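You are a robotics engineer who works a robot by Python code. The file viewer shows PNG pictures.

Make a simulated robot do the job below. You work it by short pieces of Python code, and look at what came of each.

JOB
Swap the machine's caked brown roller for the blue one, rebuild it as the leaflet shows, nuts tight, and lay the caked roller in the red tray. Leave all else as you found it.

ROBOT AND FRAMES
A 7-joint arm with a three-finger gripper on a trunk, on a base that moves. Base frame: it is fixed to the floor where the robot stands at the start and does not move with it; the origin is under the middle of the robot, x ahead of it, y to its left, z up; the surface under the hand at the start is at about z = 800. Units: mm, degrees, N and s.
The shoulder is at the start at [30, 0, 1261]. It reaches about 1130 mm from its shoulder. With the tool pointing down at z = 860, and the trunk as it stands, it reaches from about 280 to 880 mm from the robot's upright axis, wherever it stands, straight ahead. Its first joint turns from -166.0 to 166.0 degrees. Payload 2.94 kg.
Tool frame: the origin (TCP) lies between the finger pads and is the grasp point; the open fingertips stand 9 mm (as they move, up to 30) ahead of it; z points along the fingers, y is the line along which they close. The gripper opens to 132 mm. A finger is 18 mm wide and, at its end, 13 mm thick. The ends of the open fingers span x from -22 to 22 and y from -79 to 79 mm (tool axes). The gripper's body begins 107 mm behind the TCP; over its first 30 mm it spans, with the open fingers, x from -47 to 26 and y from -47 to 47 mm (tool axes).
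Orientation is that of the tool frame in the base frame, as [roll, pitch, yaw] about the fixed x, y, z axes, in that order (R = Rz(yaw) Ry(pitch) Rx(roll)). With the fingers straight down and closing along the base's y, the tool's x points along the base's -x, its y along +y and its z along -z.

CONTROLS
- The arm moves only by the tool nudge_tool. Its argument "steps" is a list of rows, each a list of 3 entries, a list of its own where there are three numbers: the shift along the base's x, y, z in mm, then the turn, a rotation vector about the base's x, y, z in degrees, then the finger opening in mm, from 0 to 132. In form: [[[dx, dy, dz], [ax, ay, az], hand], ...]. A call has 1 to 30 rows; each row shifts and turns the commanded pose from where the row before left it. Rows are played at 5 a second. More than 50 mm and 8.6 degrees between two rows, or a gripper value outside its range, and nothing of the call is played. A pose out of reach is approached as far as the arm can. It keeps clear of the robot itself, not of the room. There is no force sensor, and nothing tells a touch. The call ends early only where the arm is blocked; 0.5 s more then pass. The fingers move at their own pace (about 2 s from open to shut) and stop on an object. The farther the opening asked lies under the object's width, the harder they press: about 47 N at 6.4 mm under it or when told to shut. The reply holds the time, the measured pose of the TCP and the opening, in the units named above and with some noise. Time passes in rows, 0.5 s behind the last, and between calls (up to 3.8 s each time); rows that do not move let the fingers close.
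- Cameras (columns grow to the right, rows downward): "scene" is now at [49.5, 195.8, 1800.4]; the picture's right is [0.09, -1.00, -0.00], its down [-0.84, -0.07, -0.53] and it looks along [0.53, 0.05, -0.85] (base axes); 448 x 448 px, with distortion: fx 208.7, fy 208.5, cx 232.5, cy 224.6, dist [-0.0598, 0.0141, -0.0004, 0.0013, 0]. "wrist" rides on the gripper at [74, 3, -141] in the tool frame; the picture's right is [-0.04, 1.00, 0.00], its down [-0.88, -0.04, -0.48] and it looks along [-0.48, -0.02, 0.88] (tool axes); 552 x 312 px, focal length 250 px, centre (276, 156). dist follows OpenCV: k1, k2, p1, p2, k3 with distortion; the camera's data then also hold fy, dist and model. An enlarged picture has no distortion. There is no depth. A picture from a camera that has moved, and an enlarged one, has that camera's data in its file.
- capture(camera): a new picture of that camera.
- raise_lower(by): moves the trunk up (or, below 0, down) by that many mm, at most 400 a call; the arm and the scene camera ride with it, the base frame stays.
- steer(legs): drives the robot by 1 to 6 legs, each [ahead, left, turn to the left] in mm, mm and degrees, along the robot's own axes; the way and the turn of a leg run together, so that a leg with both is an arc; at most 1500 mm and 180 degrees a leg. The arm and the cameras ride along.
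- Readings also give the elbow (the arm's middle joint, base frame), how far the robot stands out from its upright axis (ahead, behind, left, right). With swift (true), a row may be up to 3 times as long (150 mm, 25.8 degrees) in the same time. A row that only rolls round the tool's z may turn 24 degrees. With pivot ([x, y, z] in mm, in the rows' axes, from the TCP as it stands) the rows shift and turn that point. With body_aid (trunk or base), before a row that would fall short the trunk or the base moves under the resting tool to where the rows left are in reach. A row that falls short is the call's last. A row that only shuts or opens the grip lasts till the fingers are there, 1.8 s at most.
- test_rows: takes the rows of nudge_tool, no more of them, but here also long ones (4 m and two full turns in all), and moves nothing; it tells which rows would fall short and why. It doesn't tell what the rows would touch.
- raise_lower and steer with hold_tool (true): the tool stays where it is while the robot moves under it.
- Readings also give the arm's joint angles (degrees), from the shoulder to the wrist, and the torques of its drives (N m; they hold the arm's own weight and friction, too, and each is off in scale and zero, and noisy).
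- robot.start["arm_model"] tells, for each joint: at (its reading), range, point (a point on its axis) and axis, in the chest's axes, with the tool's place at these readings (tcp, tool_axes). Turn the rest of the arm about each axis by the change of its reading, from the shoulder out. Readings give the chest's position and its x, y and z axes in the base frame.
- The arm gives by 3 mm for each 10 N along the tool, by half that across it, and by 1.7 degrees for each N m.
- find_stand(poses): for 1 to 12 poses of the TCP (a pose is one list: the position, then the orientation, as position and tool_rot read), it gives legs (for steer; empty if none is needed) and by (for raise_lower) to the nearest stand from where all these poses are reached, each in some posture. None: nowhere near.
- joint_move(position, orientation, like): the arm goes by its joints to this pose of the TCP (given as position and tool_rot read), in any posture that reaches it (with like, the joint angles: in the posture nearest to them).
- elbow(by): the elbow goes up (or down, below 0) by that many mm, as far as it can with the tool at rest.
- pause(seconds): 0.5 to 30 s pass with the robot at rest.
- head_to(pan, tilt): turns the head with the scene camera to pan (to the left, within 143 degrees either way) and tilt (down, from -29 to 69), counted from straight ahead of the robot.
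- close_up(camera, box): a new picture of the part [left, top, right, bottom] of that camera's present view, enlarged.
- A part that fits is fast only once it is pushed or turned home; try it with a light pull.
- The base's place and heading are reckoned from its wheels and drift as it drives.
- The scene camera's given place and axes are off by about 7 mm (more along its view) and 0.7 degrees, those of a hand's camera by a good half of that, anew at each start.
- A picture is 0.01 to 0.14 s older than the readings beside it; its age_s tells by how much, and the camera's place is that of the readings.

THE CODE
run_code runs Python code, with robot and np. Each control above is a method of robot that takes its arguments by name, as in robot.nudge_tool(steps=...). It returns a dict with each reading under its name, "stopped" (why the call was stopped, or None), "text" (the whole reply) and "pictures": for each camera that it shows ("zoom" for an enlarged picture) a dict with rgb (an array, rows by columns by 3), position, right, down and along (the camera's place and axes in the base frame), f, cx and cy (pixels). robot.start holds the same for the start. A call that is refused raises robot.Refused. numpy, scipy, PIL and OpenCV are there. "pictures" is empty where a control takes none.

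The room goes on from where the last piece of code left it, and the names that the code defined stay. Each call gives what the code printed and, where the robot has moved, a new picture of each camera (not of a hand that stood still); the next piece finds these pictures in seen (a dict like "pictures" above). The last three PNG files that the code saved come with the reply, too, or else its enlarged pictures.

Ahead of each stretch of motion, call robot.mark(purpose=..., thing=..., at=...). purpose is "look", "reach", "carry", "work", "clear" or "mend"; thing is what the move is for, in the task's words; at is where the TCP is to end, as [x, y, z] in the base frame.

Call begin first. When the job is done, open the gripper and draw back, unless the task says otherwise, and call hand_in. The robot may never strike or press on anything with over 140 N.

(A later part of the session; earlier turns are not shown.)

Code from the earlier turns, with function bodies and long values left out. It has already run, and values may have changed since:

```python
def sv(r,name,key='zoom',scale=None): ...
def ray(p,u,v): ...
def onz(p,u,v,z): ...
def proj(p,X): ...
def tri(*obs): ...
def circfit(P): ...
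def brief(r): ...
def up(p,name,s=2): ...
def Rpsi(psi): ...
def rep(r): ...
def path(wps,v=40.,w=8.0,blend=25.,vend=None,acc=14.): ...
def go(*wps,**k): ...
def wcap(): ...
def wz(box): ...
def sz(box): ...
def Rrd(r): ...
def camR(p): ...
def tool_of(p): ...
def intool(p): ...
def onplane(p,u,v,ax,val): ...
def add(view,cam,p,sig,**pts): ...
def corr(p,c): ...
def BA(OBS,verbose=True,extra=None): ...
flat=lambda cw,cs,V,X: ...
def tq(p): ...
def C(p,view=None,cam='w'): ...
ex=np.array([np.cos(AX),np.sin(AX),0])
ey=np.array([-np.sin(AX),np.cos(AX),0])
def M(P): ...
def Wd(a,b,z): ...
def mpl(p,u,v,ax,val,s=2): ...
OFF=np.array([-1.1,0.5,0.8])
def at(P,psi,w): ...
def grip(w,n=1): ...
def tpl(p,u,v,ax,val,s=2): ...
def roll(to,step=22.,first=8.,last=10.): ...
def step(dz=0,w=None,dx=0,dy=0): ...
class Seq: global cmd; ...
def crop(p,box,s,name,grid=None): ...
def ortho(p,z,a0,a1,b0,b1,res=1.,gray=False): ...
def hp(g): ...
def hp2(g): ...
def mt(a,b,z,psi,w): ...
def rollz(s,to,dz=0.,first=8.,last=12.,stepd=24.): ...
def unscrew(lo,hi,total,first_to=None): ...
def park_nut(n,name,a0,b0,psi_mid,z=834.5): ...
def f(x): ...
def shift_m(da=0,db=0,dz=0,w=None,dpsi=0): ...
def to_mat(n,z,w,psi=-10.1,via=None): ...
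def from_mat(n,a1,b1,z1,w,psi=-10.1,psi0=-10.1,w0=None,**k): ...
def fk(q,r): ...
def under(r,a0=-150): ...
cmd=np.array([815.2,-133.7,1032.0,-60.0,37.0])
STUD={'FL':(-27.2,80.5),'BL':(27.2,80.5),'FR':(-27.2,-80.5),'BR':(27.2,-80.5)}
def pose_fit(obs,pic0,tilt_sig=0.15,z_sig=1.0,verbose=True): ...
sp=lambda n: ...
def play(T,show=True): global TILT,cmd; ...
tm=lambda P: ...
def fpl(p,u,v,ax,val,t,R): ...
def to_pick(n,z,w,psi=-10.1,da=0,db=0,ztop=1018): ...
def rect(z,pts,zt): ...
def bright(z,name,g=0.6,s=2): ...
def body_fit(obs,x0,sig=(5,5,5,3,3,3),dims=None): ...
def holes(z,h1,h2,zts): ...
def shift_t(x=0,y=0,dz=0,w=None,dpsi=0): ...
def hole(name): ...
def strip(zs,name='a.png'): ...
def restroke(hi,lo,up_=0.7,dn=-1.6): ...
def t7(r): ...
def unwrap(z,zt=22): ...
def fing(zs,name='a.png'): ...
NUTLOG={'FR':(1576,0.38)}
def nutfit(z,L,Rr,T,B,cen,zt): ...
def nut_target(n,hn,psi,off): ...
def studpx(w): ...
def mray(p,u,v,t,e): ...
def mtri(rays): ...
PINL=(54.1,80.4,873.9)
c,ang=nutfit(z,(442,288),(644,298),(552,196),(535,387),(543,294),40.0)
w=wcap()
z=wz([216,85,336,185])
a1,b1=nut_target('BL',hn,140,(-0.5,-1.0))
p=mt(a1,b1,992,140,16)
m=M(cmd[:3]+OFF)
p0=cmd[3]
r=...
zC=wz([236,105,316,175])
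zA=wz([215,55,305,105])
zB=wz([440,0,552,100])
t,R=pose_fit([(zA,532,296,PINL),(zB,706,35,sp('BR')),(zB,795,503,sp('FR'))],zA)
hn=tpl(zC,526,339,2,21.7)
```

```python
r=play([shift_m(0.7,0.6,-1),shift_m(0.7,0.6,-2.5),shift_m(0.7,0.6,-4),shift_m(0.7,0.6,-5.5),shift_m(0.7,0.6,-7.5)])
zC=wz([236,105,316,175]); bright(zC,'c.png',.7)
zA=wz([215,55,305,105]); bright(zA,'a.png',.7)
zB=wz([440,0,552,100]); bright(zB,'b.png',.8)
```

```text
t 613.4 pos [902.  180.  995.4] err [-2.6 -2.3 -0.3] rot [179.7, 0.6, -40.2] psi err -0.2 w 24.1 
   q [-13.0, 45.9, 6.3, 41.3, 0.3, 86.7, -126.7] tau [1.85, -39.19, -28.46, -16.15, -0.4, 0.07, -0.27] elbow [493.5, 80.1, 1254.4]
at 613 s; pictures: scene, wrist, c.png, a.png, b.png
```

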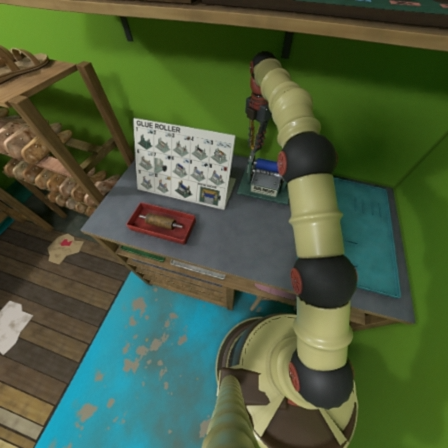

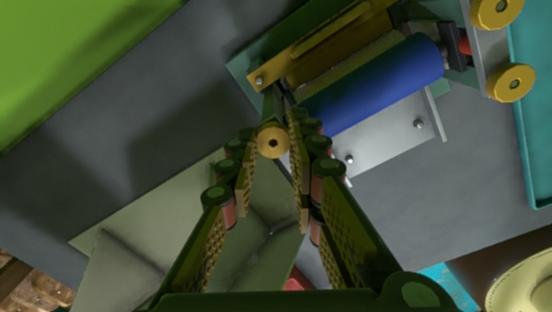

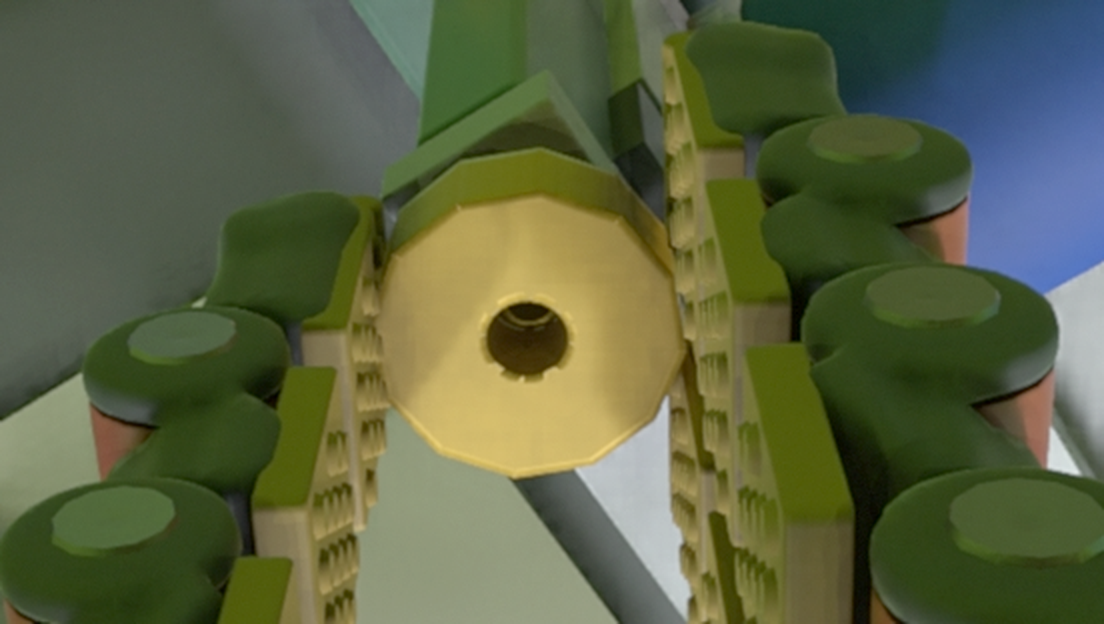

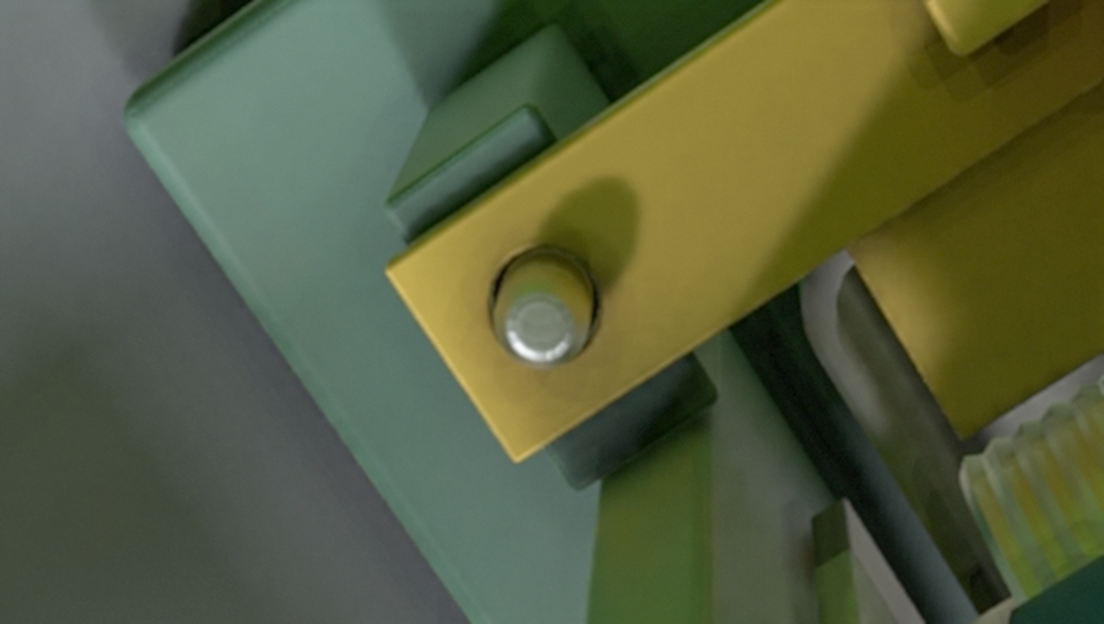

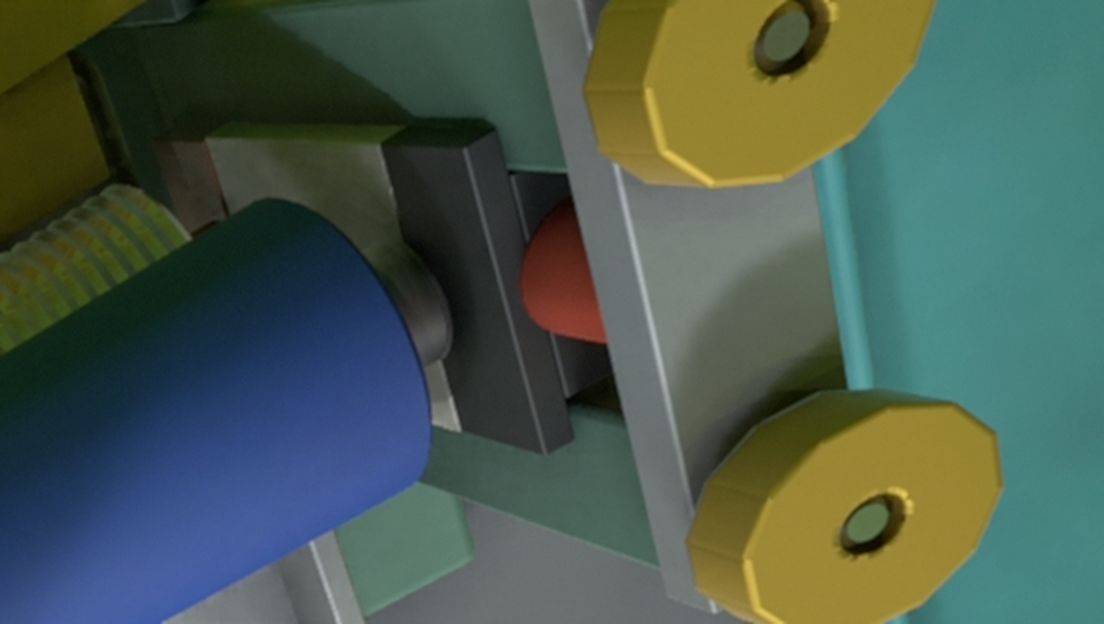

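```python
t,R=pose_fit([(zA,540,323,PINL),(zB,785,36,sp('BR')),(zB,867,522,sp('FR'))],zA)
top=t+R@hn;print('nut top',top)
dz=float(np.clip(968.4-top[2],-6.5,-3));print(dz)
da,db=np.clip((np.array(STUD['BL'])-t[:2])*.6,-.6,.6)
r=go(shift_m(da*.5,db*.5,dz),v=2,acc=2,vend=1.5); HZ=[];hole('0')
robot.mark(purpose="work",thing="nut (back left)",at=[float(x) for x in shift_m(dz=-4)[:3]])
s=Seq().rollz(-154,dz=-0.2,first=6)
for q in s.T: q[:3]+=(da*ex+db*ey)*.5
r=s.play(); hole('1')
r=restroke(176,-154,up_=1.2); hole('2')
strip(HZ)
```

```text
tool [ 27.94  79.93 994.62] corr [-0.02  2.15 -0.18  0.03 -0.01 -0.11] res [ 0.1  0.2  0.4 -0.4 -0.6  0.3] rot [179.71   0.48 -30.01]
nut top [ 27.66  80.48 972.92]
-4.523237257855385
t 614.2 pos [902.  180.1 991.2] err [-2.4 -2.4  0. ] rot [179.8, 0.6, -40.2] psi err -0.2 w 24.1 
   q [-13.1, 45.5, 6.7, 41.9, 0.3, 85.9, -126.7] tau [1.78, -37.97, -27.67, -15.63, -0.64, 0.21, -0.19] elbow [493.0, 83.0, 1254.0]
t 617.7 pos [902.4 180.3 990.3] err [-1.8 -2.4 -0.7] rot [179.9, 0.4, 25.9] psi err -0.1 w 24.1 
   q [-13.2, 45.5, 6.6, 42.2, -0.1, 85.7, 167.5] tau [0.93, -36.42, -27.08, -15.28, -0.28, 0.66, -0.21] elbow [490.3, 83.4, 1254.2]
t 626.8 pos [901.2 181.2 988.7] err [-3.  -1.5 -1.9] rot [179.9, 0.6, 25.6] psi err -0.4 w 24.4 
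   q [-13.2, 45.6, 6.3, 42.4, -0.1, 85.8, 167.7] tau [3.52, -39.14, -29.03, -16.54, -0.98, 0.33, -0.32] elbow [491.1, 83.6, 1252.9]
at 627 s; pictures: scene, wrist, a.png
```

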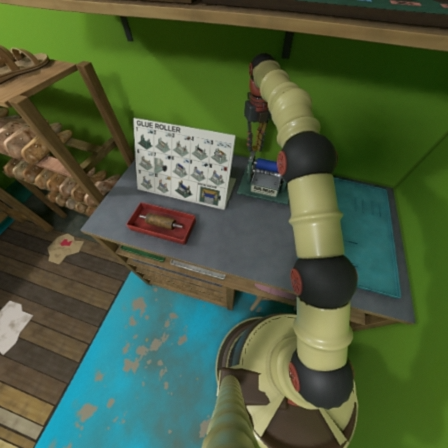

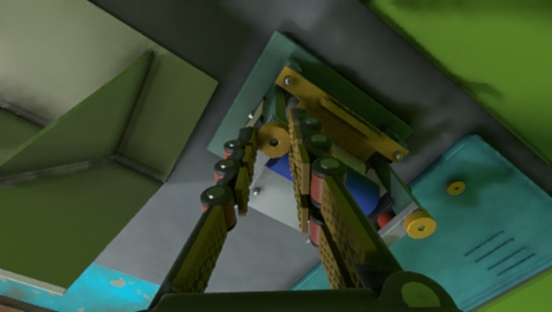

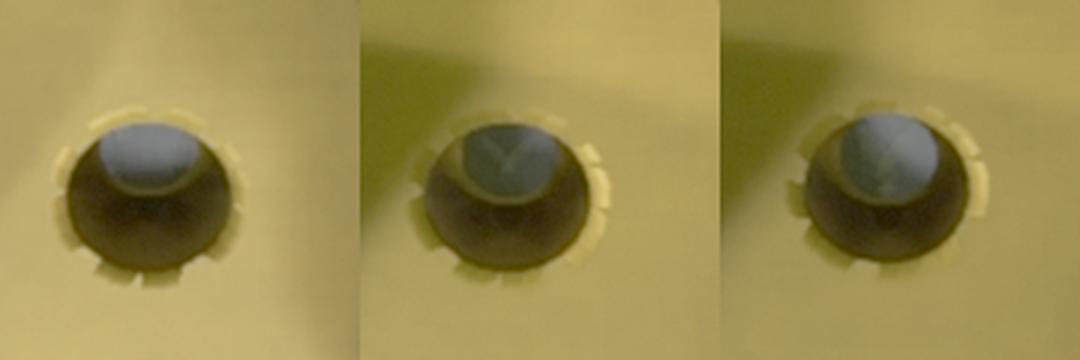

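```python
r=restroke(176,-154,up_=0.4,dn=-1.1); hole('3')
r=restroke(176,-154,up_=0.2,dn=-1.1); hole('4')
Seq().grip(34).rollz(176,dz=0.2).grip(15).play(show=False)
r=Seq().rollz(-120,dz=-0.8).play(); print(t7(r)); hole('5a')
if r['joint torques'][6]+0.24<0.42:
    r=Seq().rollz(-152,first=10,last=10,stepd=12).play(); print(t7(r))
hole('5'); fing(HZ); strip(HZ[-3:],'b.png')
```

```text
t 636.0 pos [903.1 181.3 988.3] err [-1.1 -1.4 -1.6] rot [180.0, 0.4, 25.7] psi err -0.3 w 24.1 
   q [-13.2, 45.6, 6.3, 42.6, 0.0, 85.4, 167.7] tau [3.63, -38.07, -28.69, -17.03, -1.08, -0.22, -0.25] elbow [492.4, 80.9, 1254.6]
t 645.6 pos [902.2 180.5 988.5] err [-2.  -2.2 -0.5] rot [179.9, 0.2, 25.8] psi err -0.2 w 24.1 
   q [-13.2, 45.5, 6.4, 42.9, -0.2, 85.2, 167.6] tau [0.68, -36.19, -26.26, -14.73, -0.34, 0.7, -0.21] elbow [492.5, 82.0, 1254.7]
t 654.3 pos [902.2 181.5 984.6] err [-2.  -1.2 -3.8] rot [-179.9, 0.2, 60.5] psi err 0.5 w 24.1 
   q [-13.3, 45.2, 6.6, 43.3, -0.1, 84.6, 132.9] tau [3.77, -40.32, -29.77, -17.16, -1.23, 0.92, 0.06] elbow [489.2, 83.7, 1257.3]
(0.06, np.float64(0.5), 24.1)
t 655.2 pos [902.8 181.1 986.6] err [-1.4 -1.6 -1.8] rot [-180.0, 0.2, 28.6] psi err 0.6 w 24.1 
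   q [-13.2, 45.1, 6.6, 43.3, 0.0, 84.6, 164.7] tau [3.12, -42.2, -30.02, -16.78, -0.9, 1.45, 0.22] elbow [489.5, 82.7, 1258.9]
(0.22, np.float64(0.6), 24.1)
[-0.3  -0.35] [-0.45 -0.2 ] [-0.1   0.55] [-0.25  0.55] [-0.1 -0.2] [-2.   -0.15] [-2.   -0.15]
at 655 s; pictures: scene, wrist, a.png, b.png
```

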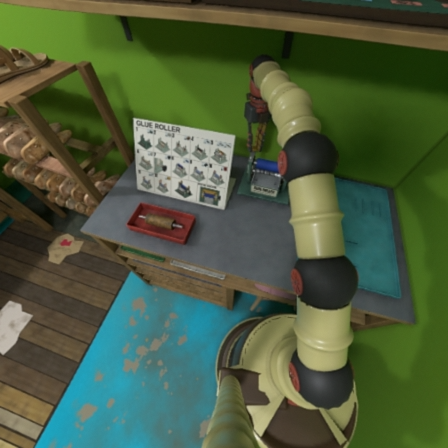

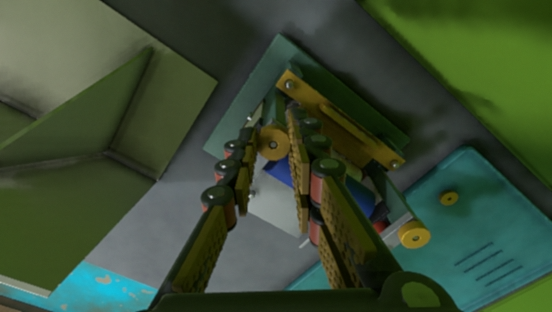

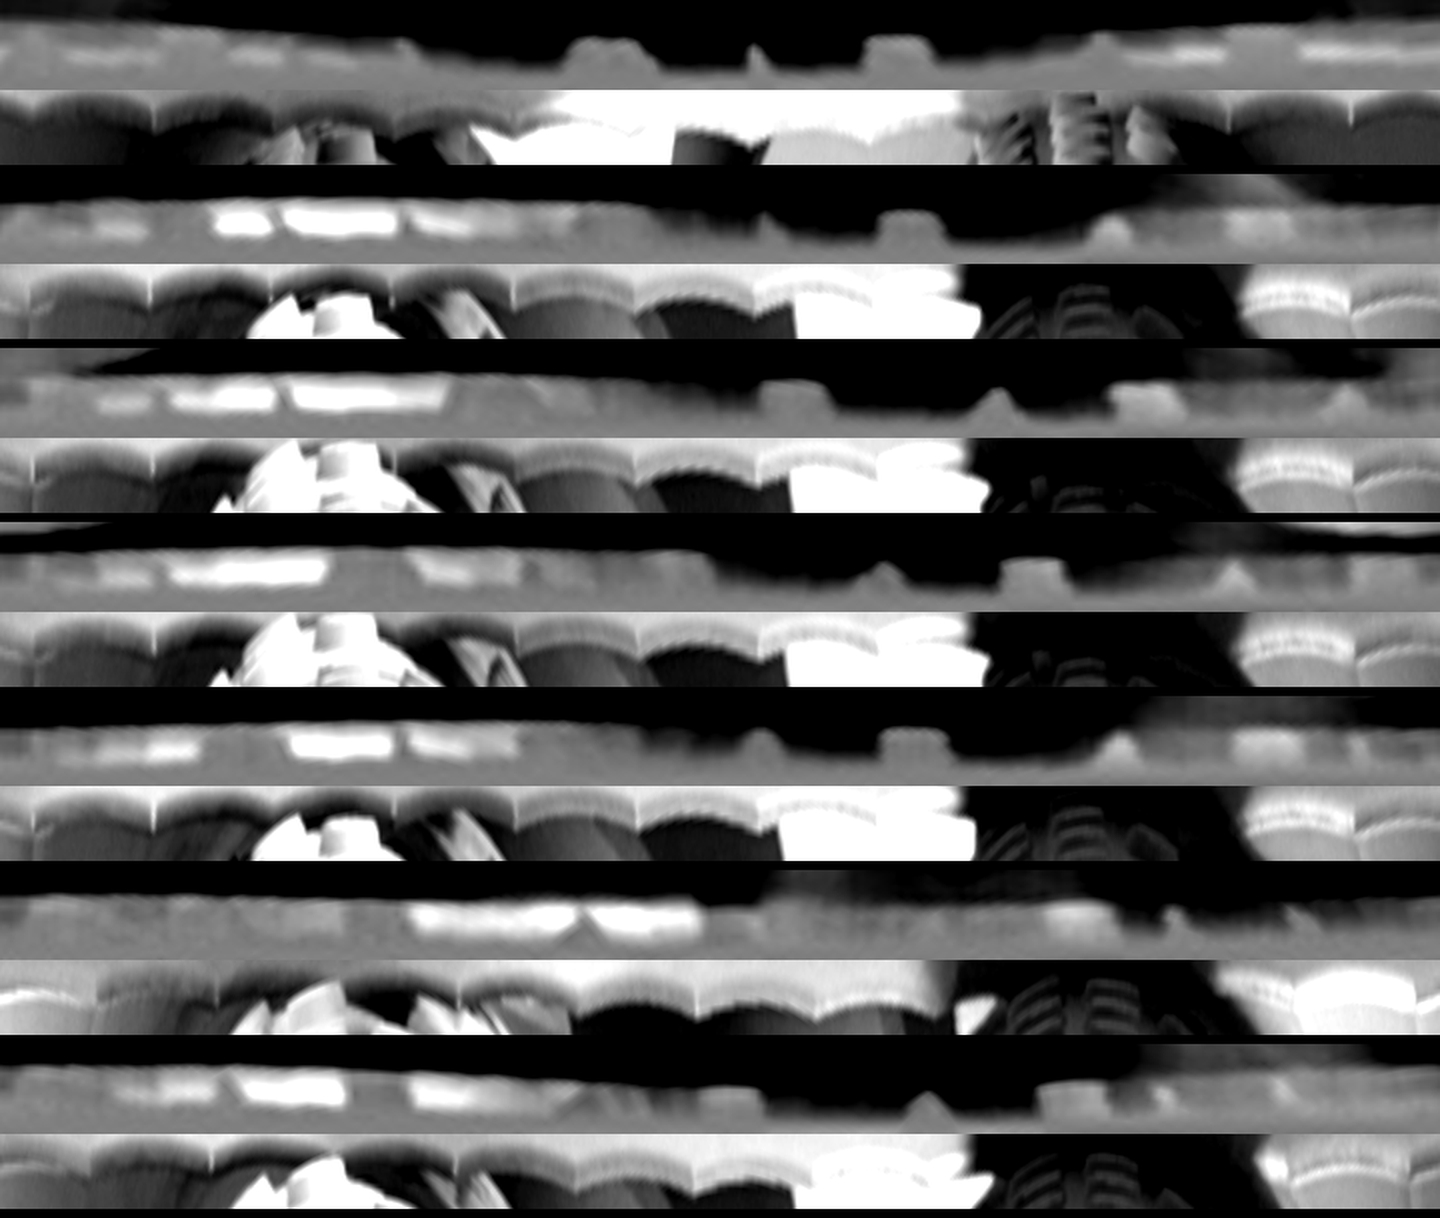

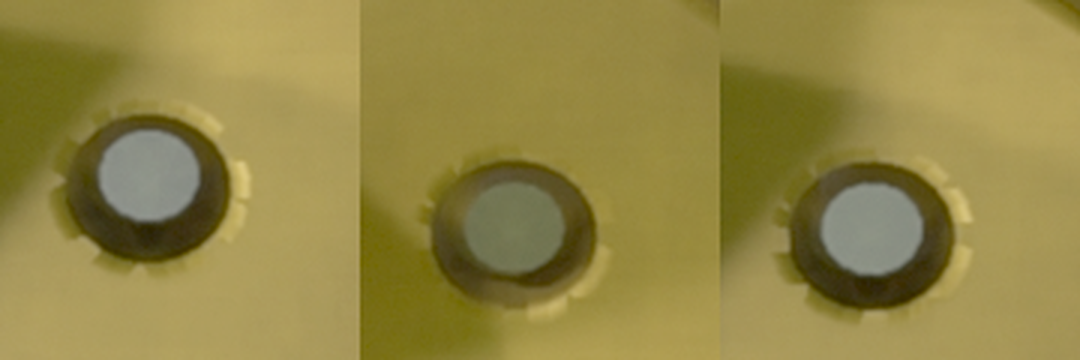

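```python
NUTLOG['BL']=(1593,0.46)
p=shift_m(dz=20,w=36,dpsi=10)
robot.mark(purpose="clear",thing="nut (back left)",at=[float(x) for x in p[:3]])
r=Seq().grip(36).go(p,acc=7,vend=10).play()
a,b=56.5,-242.5
p=mt(a,b,838,50,36)
robot.mark(purpose="reach",thing="nut (front left)",at=[float(x) for x in p[:3]])
r=go(mt(29,55,1016,-122,36),mt(45,-205,1010,-20,36),mt(a,b,915,38,36),mt(a,b,855,50,36),blend=[15,70,35],vend=3,acc=9,w=8.3)
w=wcap(); z=wz([216,85,336,185]); bright(z,'a.png',.8); print(M(tool_of(w)[0]))
s=sz([238,140,310,212]); up(s,'b.png',2)
```

```text
t 657.2 pos [ 901.5  181.1 1007.6] err [-2.7 -1.6 -0.8] rot [179.8, 0.5, 37.7] psi err -0.3 w 35.6 
   q [-13.3, 46.4, 4.8, 40.8, -0.3, 88.0, 155.7] tau [1.12, -37.49, -27.81, -16.02, -0.33, 0.28, -0.2] elbow [494.1, 82.8, 1254.3]
t 663.8 pos [ 873.4 -144.6  853.4] err [-2.  -2.8 -0.8] rot [179.9, 0.5, -130.3] psi err -0.3 w 35.6 
   q [11.6, 38.1, 17.7, 58.6, 0.6, 65.1, -61.4] tau [0.93, -35.66, -27.8, -15.6, -0.29, 0.39, -0.23] elbow [479.3, -67.5, 1259.2]
[  52.9  -246.51  853.22]
at 664 s; pictures: scene, wrist, a.png, b.png
```

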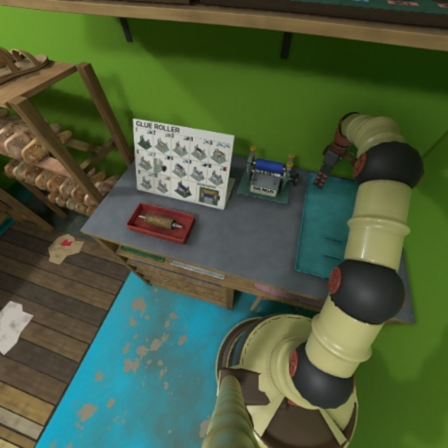

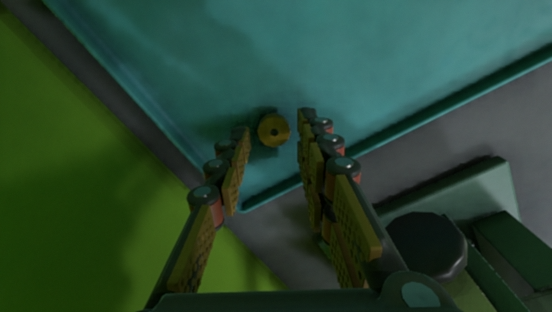

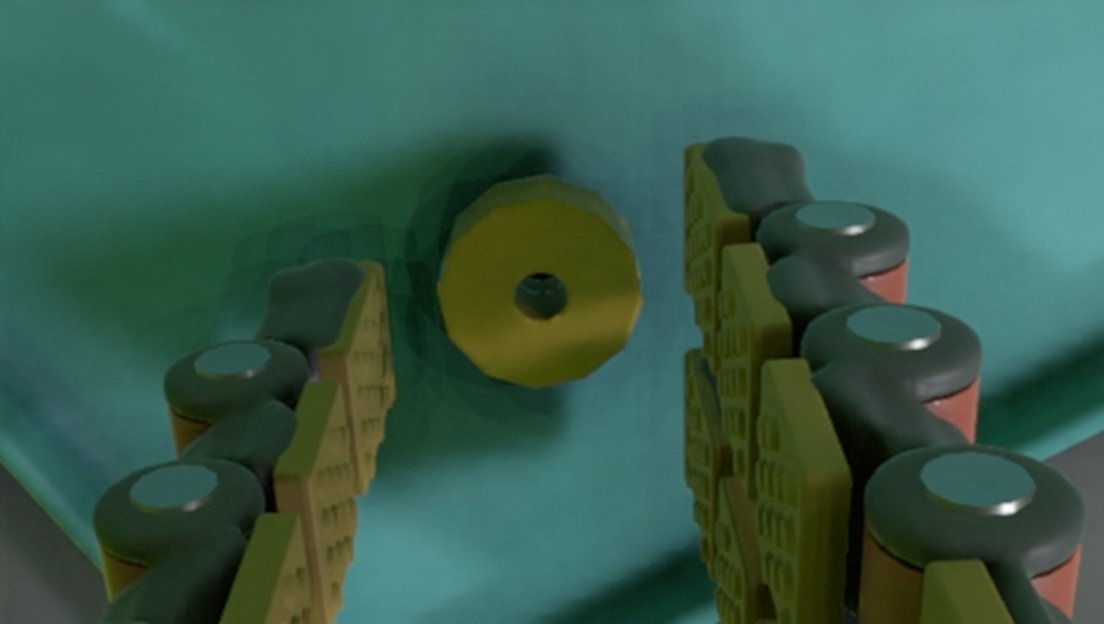

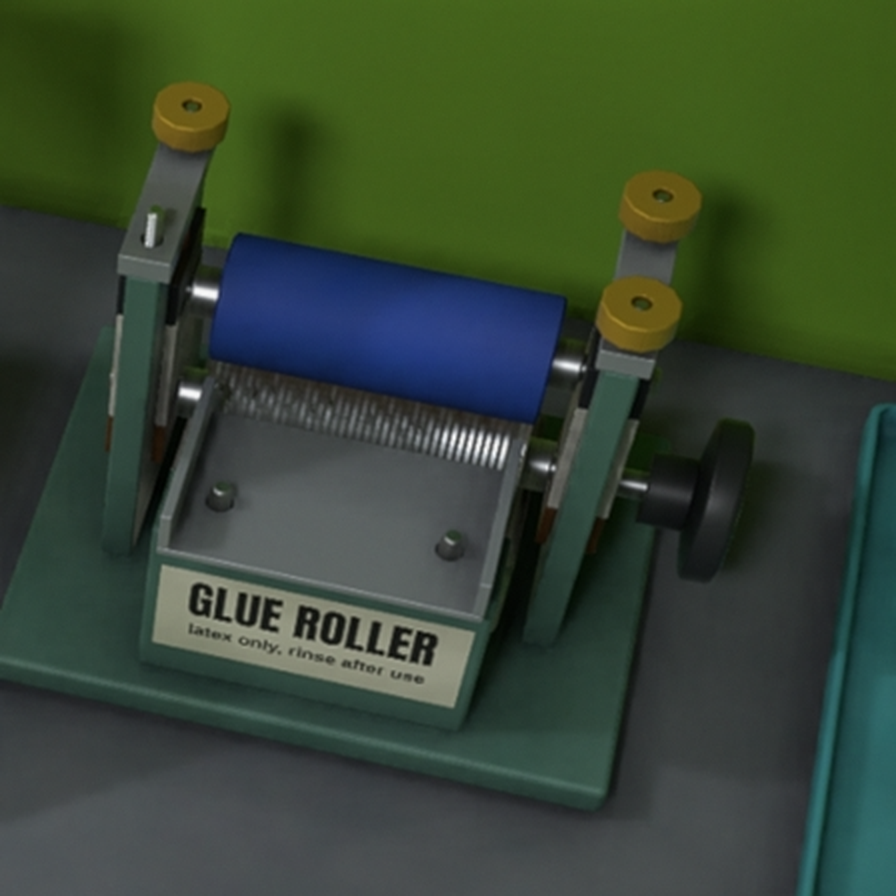

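```python
c,ang=nutfit(z,(439,291),(643,299),(548,198),(535,389),(541,296),39.5)
p=shift_t(c[0],c[1]-0.4,-17.0)
r=Seq().go(p,v=6,acc=4,vend=2).grip(16).play()
w=wcap(); z=wz([216,85,336,185]); bright(z,'a.png',.8); print(M(tool_of(w)[0]),cmd)
```

```text
dia 25.82 26.25 c [ 0.31  0.41 39.5 ] ang 5.7
t 666.1 pos [ 873.3 -145.6  835.9] err [-1.9 -3.5 -1.3] rot [179.8, 0.4, -130.3] psi err -0.3 w 23.9 
   q [11.6, 38.9, 18.4, 58.7, 0.7, 63.7, -61.5] tau [1.19, -36.95, -27.94, -15.29, -0.2, 0.21, -0.24] elbow [483.8, -66.7, 1252.9]
[  55.07 -245.3   835.45] [ 875.18 -142.06  837.2    50.     16.  ]
at 666 s; pictures: scene, wrist, a.png
```

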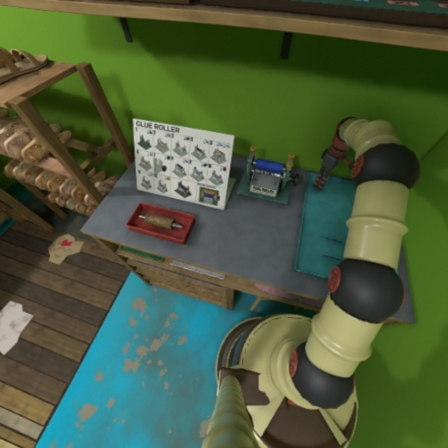

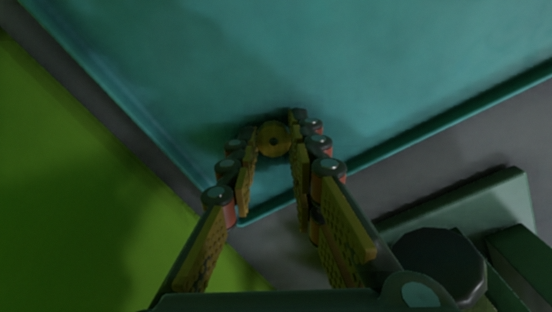

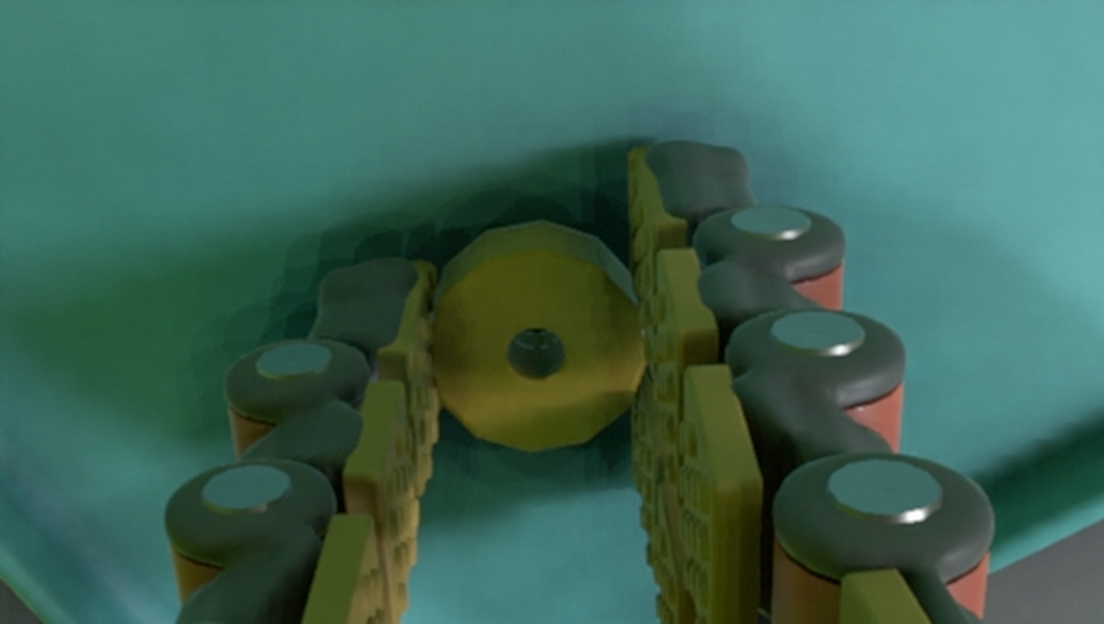

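```python
hn=tpl(z,537,354,2,22); print(hn)
a1,b1=nut_target('FL',hn,140,(-0.6,-1.6));print(a1,b1)
p=mt(a1,b1,992,140,16)
robot.mark(purpose="carry",thing="nut (front left)",at=[float(x) for x in p[:3]])
m=M(cmd[:3]+OFF);p0=cmd[3]
r=go(mt(m[0],m[1],900,p0+8,16),mt(a1+(m[0]-a1)*.6,-205,1018,85,16),mt(a1,b1,1020,138,16),mt(a1,b1,1004,140,16),blend=[40,60,15],vend=3,acc=9); print(under(r))
zC=wz([236,105,316,175]); bright(zC,'c.png',.8)
zA=wz([170,15,300,95]); bright(zA,'a.png',.8)
zB=wz([440,0,552,60]); bright(zB,'b.png',.8)
```

```text
[ 0.57 -0.04 22.  ]
-27.118071089833858 82.3462298150855
t 670.7 pos [ 847.6  189.4 1002. ] err [-2.4 -3.2 -1.2] rot [179.8, 0.7, -40.3] psi err -0.3 w 23.9 
   q [-14.8, 34.0, 11.3, 54.8, 0.4, 80.1, -124.9] tau [1.31, -34.93, -27.38, -16.33, -0.25, 0.21, -0.26] elbow [440.7, 80.6, 1304.9]
1296.5260543729444
at 671 s; pictures: scene, wrist, c.png, a.png, b.png
```

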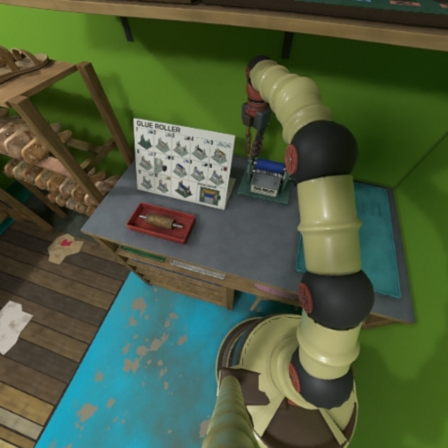

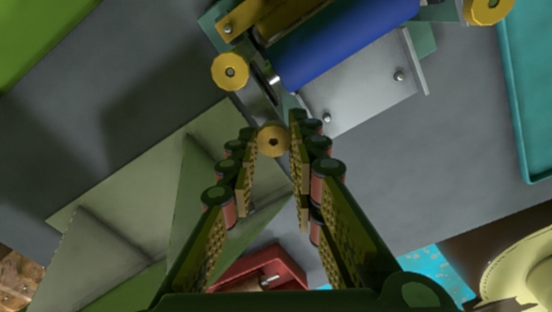

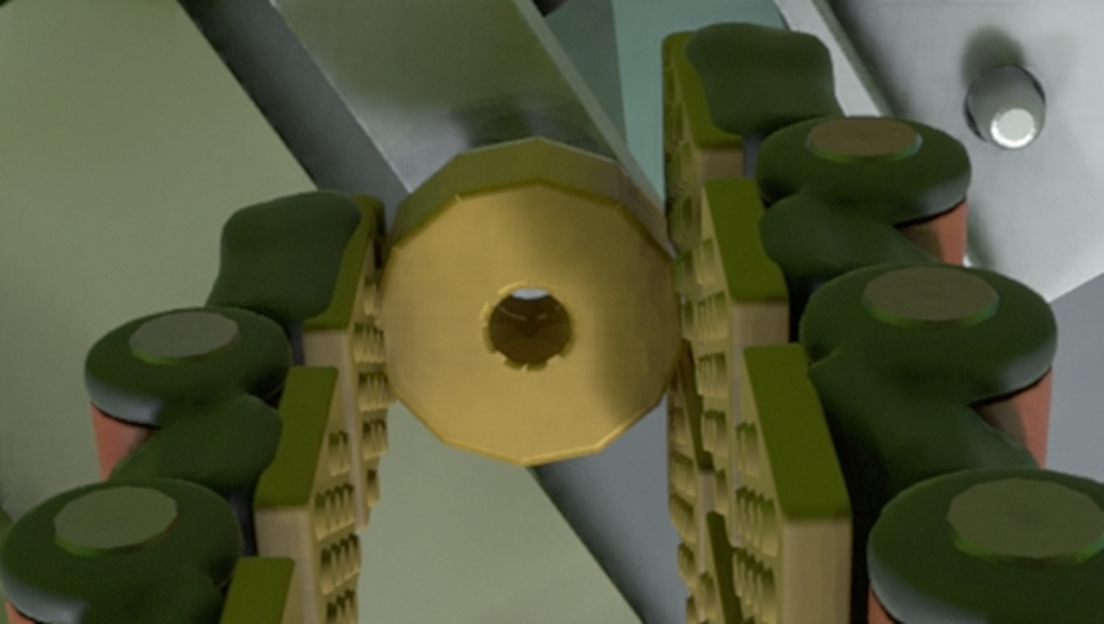

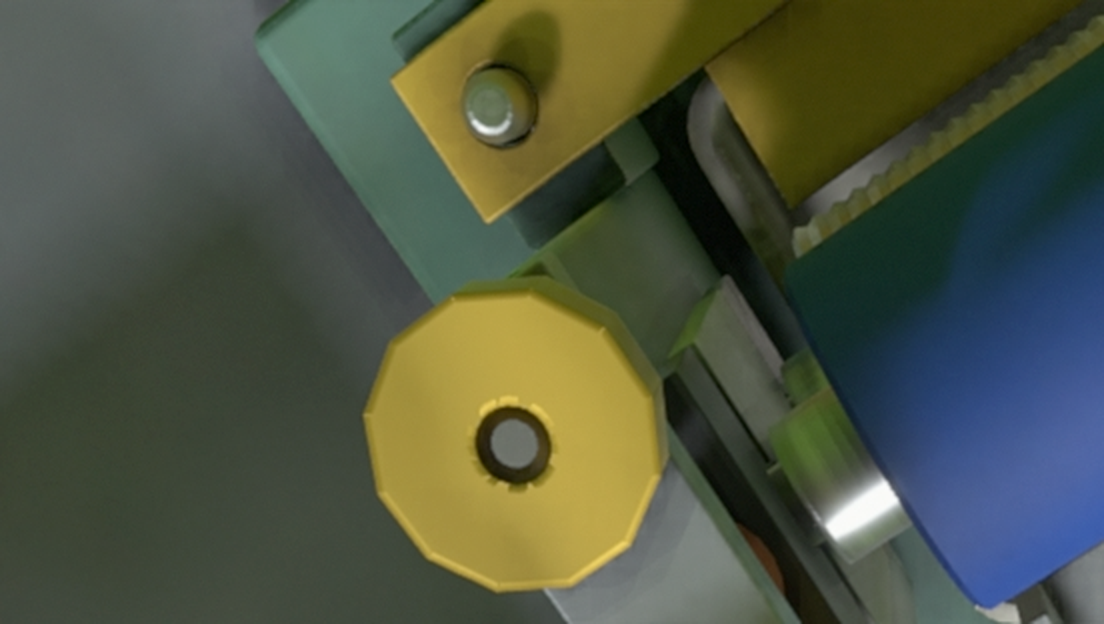

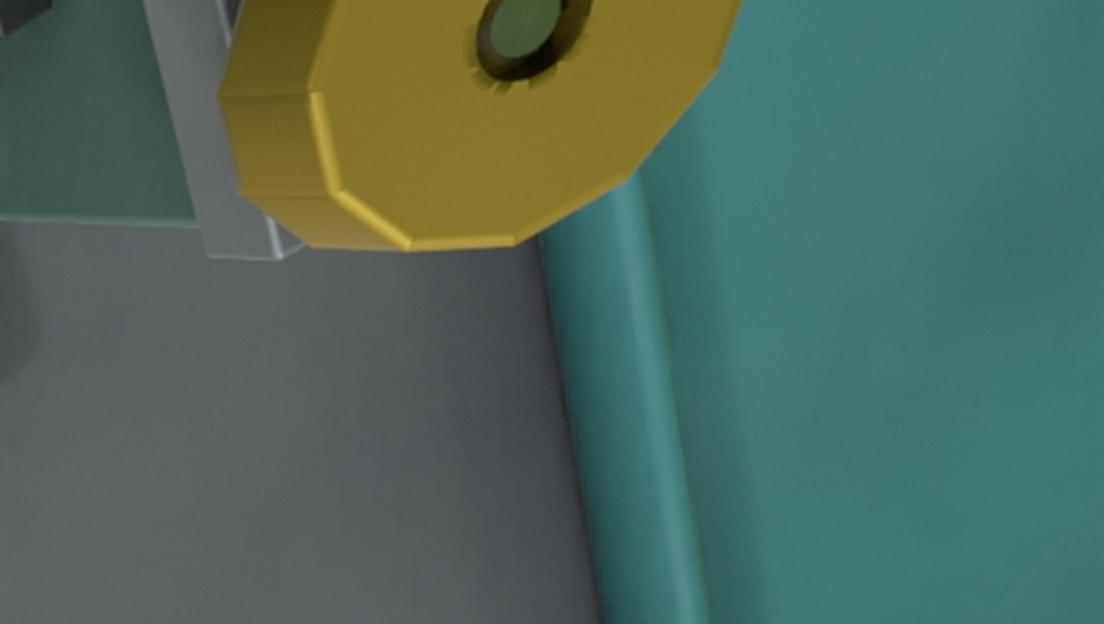

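```python
t,R=pose_fit([(zA,490,106,PINL),(zA,514,443,sp('BL')),(zB,526,20,sp('FR'))],zA)
hn=tpl(zC,529,326,2,22);print(hn)
bot=t+R@(hn+[0,0,13]);print('nut bottom',bot)
da,db=(np.array(STUD['FL'])-bot[:2])*.7;print(da,db)
assert max(abs(da),abs(db))<1.5
D=bot[2]-961
r=play([shift_m(da,db,-D*f) for f in (.1,.3,.52,.76,1)])
zC=wz([236,105,316,175]); bright(zC,'c.png',.7)
zA=wz([170,15,300,95]); bright(zA,'a.png',.8)
zB=wz([440,0,552,60]); bright(zB,'b.png',.8)
```

```text
tool [ -28.11   80.74 1001.47] corr [ 1.02  1.83 -0.02  0.02  0.05  0.04] res [ 0.   0.3 -0.1 -0.2  0.   0. ] rot [179.78   0.51 -30.1 ]
[ 0.69 -0.15 22.  ]
nut bottom [-27.78  80.57 966.47]
0.40542841416766107 -0.04885874509489696
t 672.0 pos [847.5 190.1 997.4] err [-2.9 -2.4 -0.3] rot [179.8, 0.7, -40.3] psi err -0.3 w 23.9 
   q [-14.7, 34.1, 11.5, 54.9, 0.4, 79.6, -125.0] tau [1.18, -34.43, -27.48, -16.56, -0.54, 0.34, -0.2] elbow [443.3, 81.0, 1301.7]
at 672 s; pictures: scene, wrist, c.png, a.png, b.png
```

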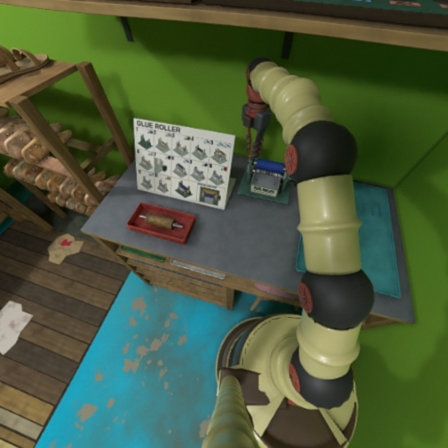

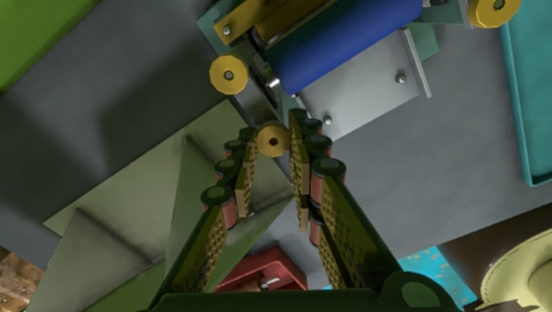

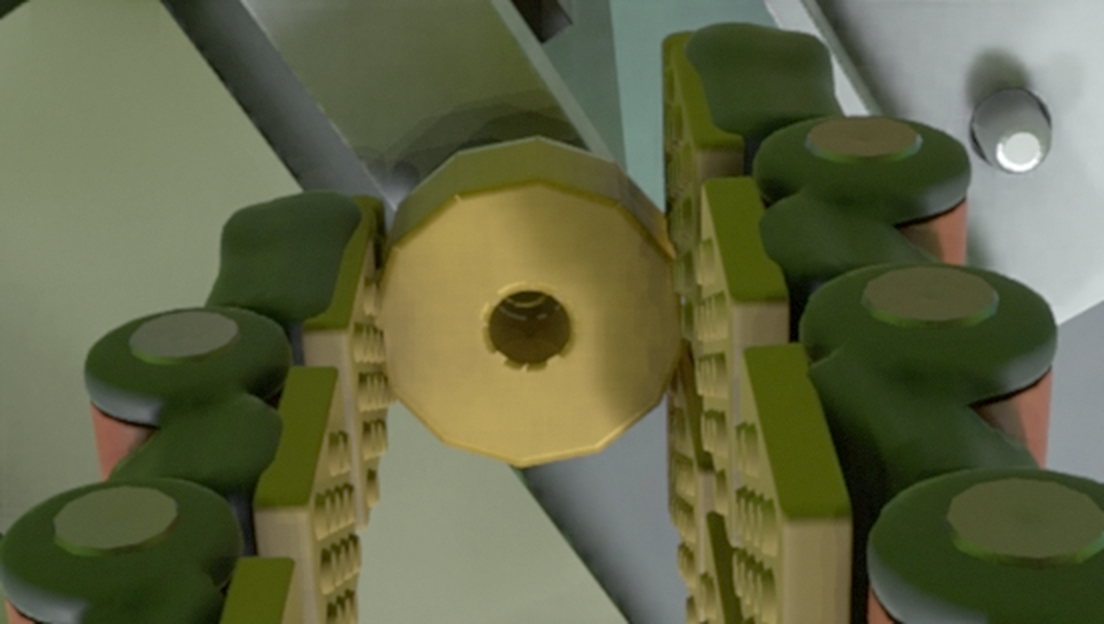

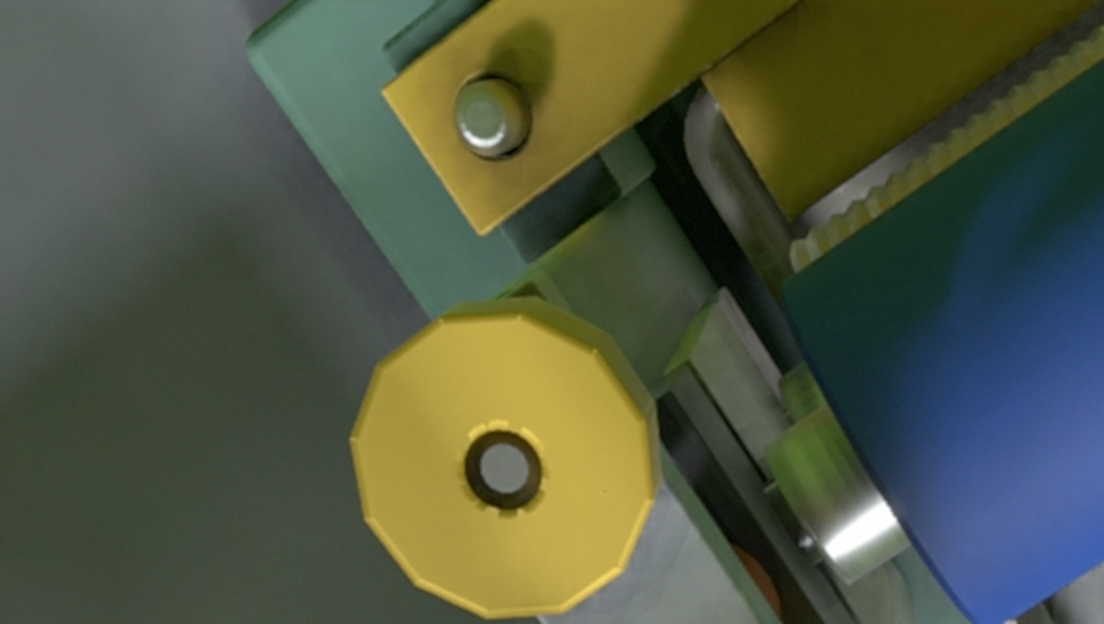

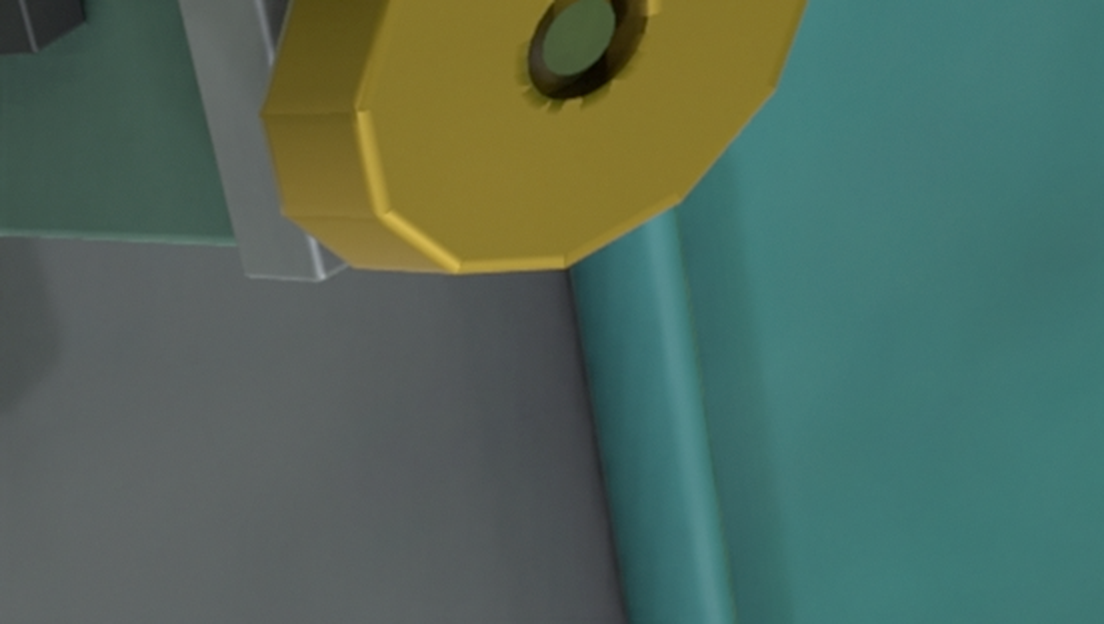

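```python
t,R=pose_fit([(zA,481,119,PINL),(zA,504,468,sp('BL')),(zB,578,36,sp('FR'))],zA)
top=t+R@hn;print('nut top',top)
assert top[2]<976.3
dz=float(np.clip(968.4-top[2],-7,-3));print(dz)
da,db=np.clip((np.array(STUD['FL'])-t[:2])*.6,-.6,.6)
r=go(shift_m(da*.5,db*.5,dz),v=2,acc=2,vend=1.5); HZ=[];hole('0')
assert r['position'][2]-cmd[2]<3
robot.mark(purpose="work",thing="nut (front left)",at=[float(x) for x in shift_m(dz=-4)[:3]])
s=Seq().rollz(-153,dz=-0.2,first=6)
for q in s.T: q[:3]+=(da*ex+db*ey)*.5
r=s.play(); hole('1')
r=restroke(177,-153,up_=1.3); hole('2')
strip(HZ)
```

```text
tool [-27.23  79.92 996.52] corr [ 0.17  1.25 -0.02 -0.07  0.04 -0.09] res [ 0.5 -0.1 -0.4  0.1 -0.  -0. ] rot [179.79   0.57 -30.16]
nut top [-26.79  79.75 974.51]
-6.110438545253032
t 673.0 pos [847.4 190.5 992.1] err [-3.1 -2.2  0.5] rot [179.8, 0.6, -40.3] psi err -0.3 w 23.9 
   q [-14.7, 34.0, 11.9, 55.3, 0.4, 78.9, -125.0] tau [4.0, -32.45, -25.72, -14.36, -1.08, 0.92, -0.29] elbow [443.3, 81.0, 1301.7]
t 676.4 pos [848.  189.7 991.2] err [-2.5 -3.2 -0.2] rot [179.8, 0.7, 26.7] psi err -0.3 w 23.9 
   q [-15.0, 34.1, 12.0, 55.1, -0.3, 79.0, 168.5] tau [-0.93, -32.57, -26.45, -15.94, 0.4, -0.17, -0.24] elbow [443.2, 82.6, 1303.5]
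t 685.6 pos [848.3 191.2 991.8] err [-2.2 -1.7  0.7] rot [179.8, 0.6, 26.6] psi err -0.4 w 24.2 
   q [-15.0, 34.2, 12.1, 54.9, -0.2, 79.1, 168.6] tau [0.38, -33.1, -25.98, -15.37, -0.09, -0.08, -0.29] elbow [443.1, 84.3, 1303.4]
at 686 s; pictures: scene, wrist, a.png
```

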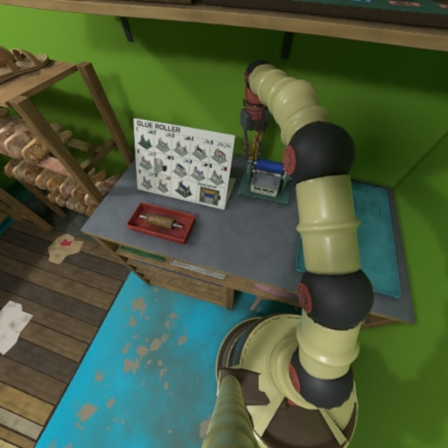

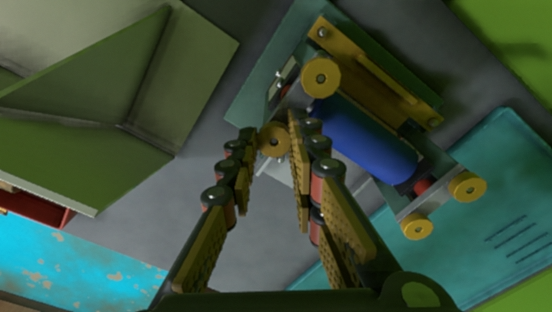

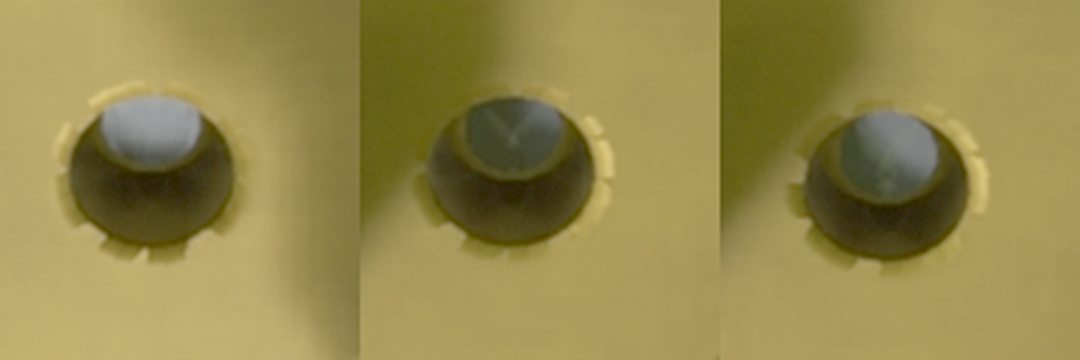

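```python
r=restroke(177,-153,up_=0.2,dn=-1.1); hole('3')
r=restroke(177,-153,up_=0.2,dn=-1.1); hole('4')
Seq().grip(34).rollz(177,dz=0.2).grip(15).play(show=False)
r=Seq().rollz(-150,dz=-0.8,last=6).play(); print(t7(r))
hole('5'); fing(HZ[-3:]); strip(HZ[-3:],'b.png')
```

```text
t 694.7 pos [847.  190.8 989.5] err [-3.5 -2.1 -0.7] rot [180.0, 0.7, 26.8] psi err -0.2 w 24.5 
   q [-15.0, 33.9, 12.3, 55.1, -0.2, 78.9, 168.3] tau [1.09, -37.01, -29.04, -17.42, -0.5, -0.21, -0.3] elbow [442.9, 83.5, 1304.5]
t 703.9 pos [848.4 189.8 988.7] err [-2.1 -3.1 -0.6] rot [179.8, 0.6, 26.6] psi err -0.4 w 24.3 
   q [-15.0, 34.0, 12.4, 55.0, -0.3, 78.8, 168.6] tau [-0.69, -32.75, -26.0, -15.43, 0.42, -0.31, -0.26] elbow [442.5, 82.4, 1304.9]
t 713.3 pos [848.9 189.9 987.5] err [-1.6 -3.  -1.2] rot [179.9, -0.1, 30.5] psi err 0.5 w 23.9 
   q [-14.8, 33.1, 12.9, 55.9, 0.0, 77.5, 164.4] tau [2.96, -34.68, -26.4, -14.39, -0.6, 2.23, 0.18] elbow [441.4, 83.2, 1305.3]
(0.18, np.float64(0.5), 23.9)
[0.3 0.6] [ 1.2  -0.05] [-1.45 -0.15]
at 713 s; pictures: scene, wrist, a.png, b.png
```

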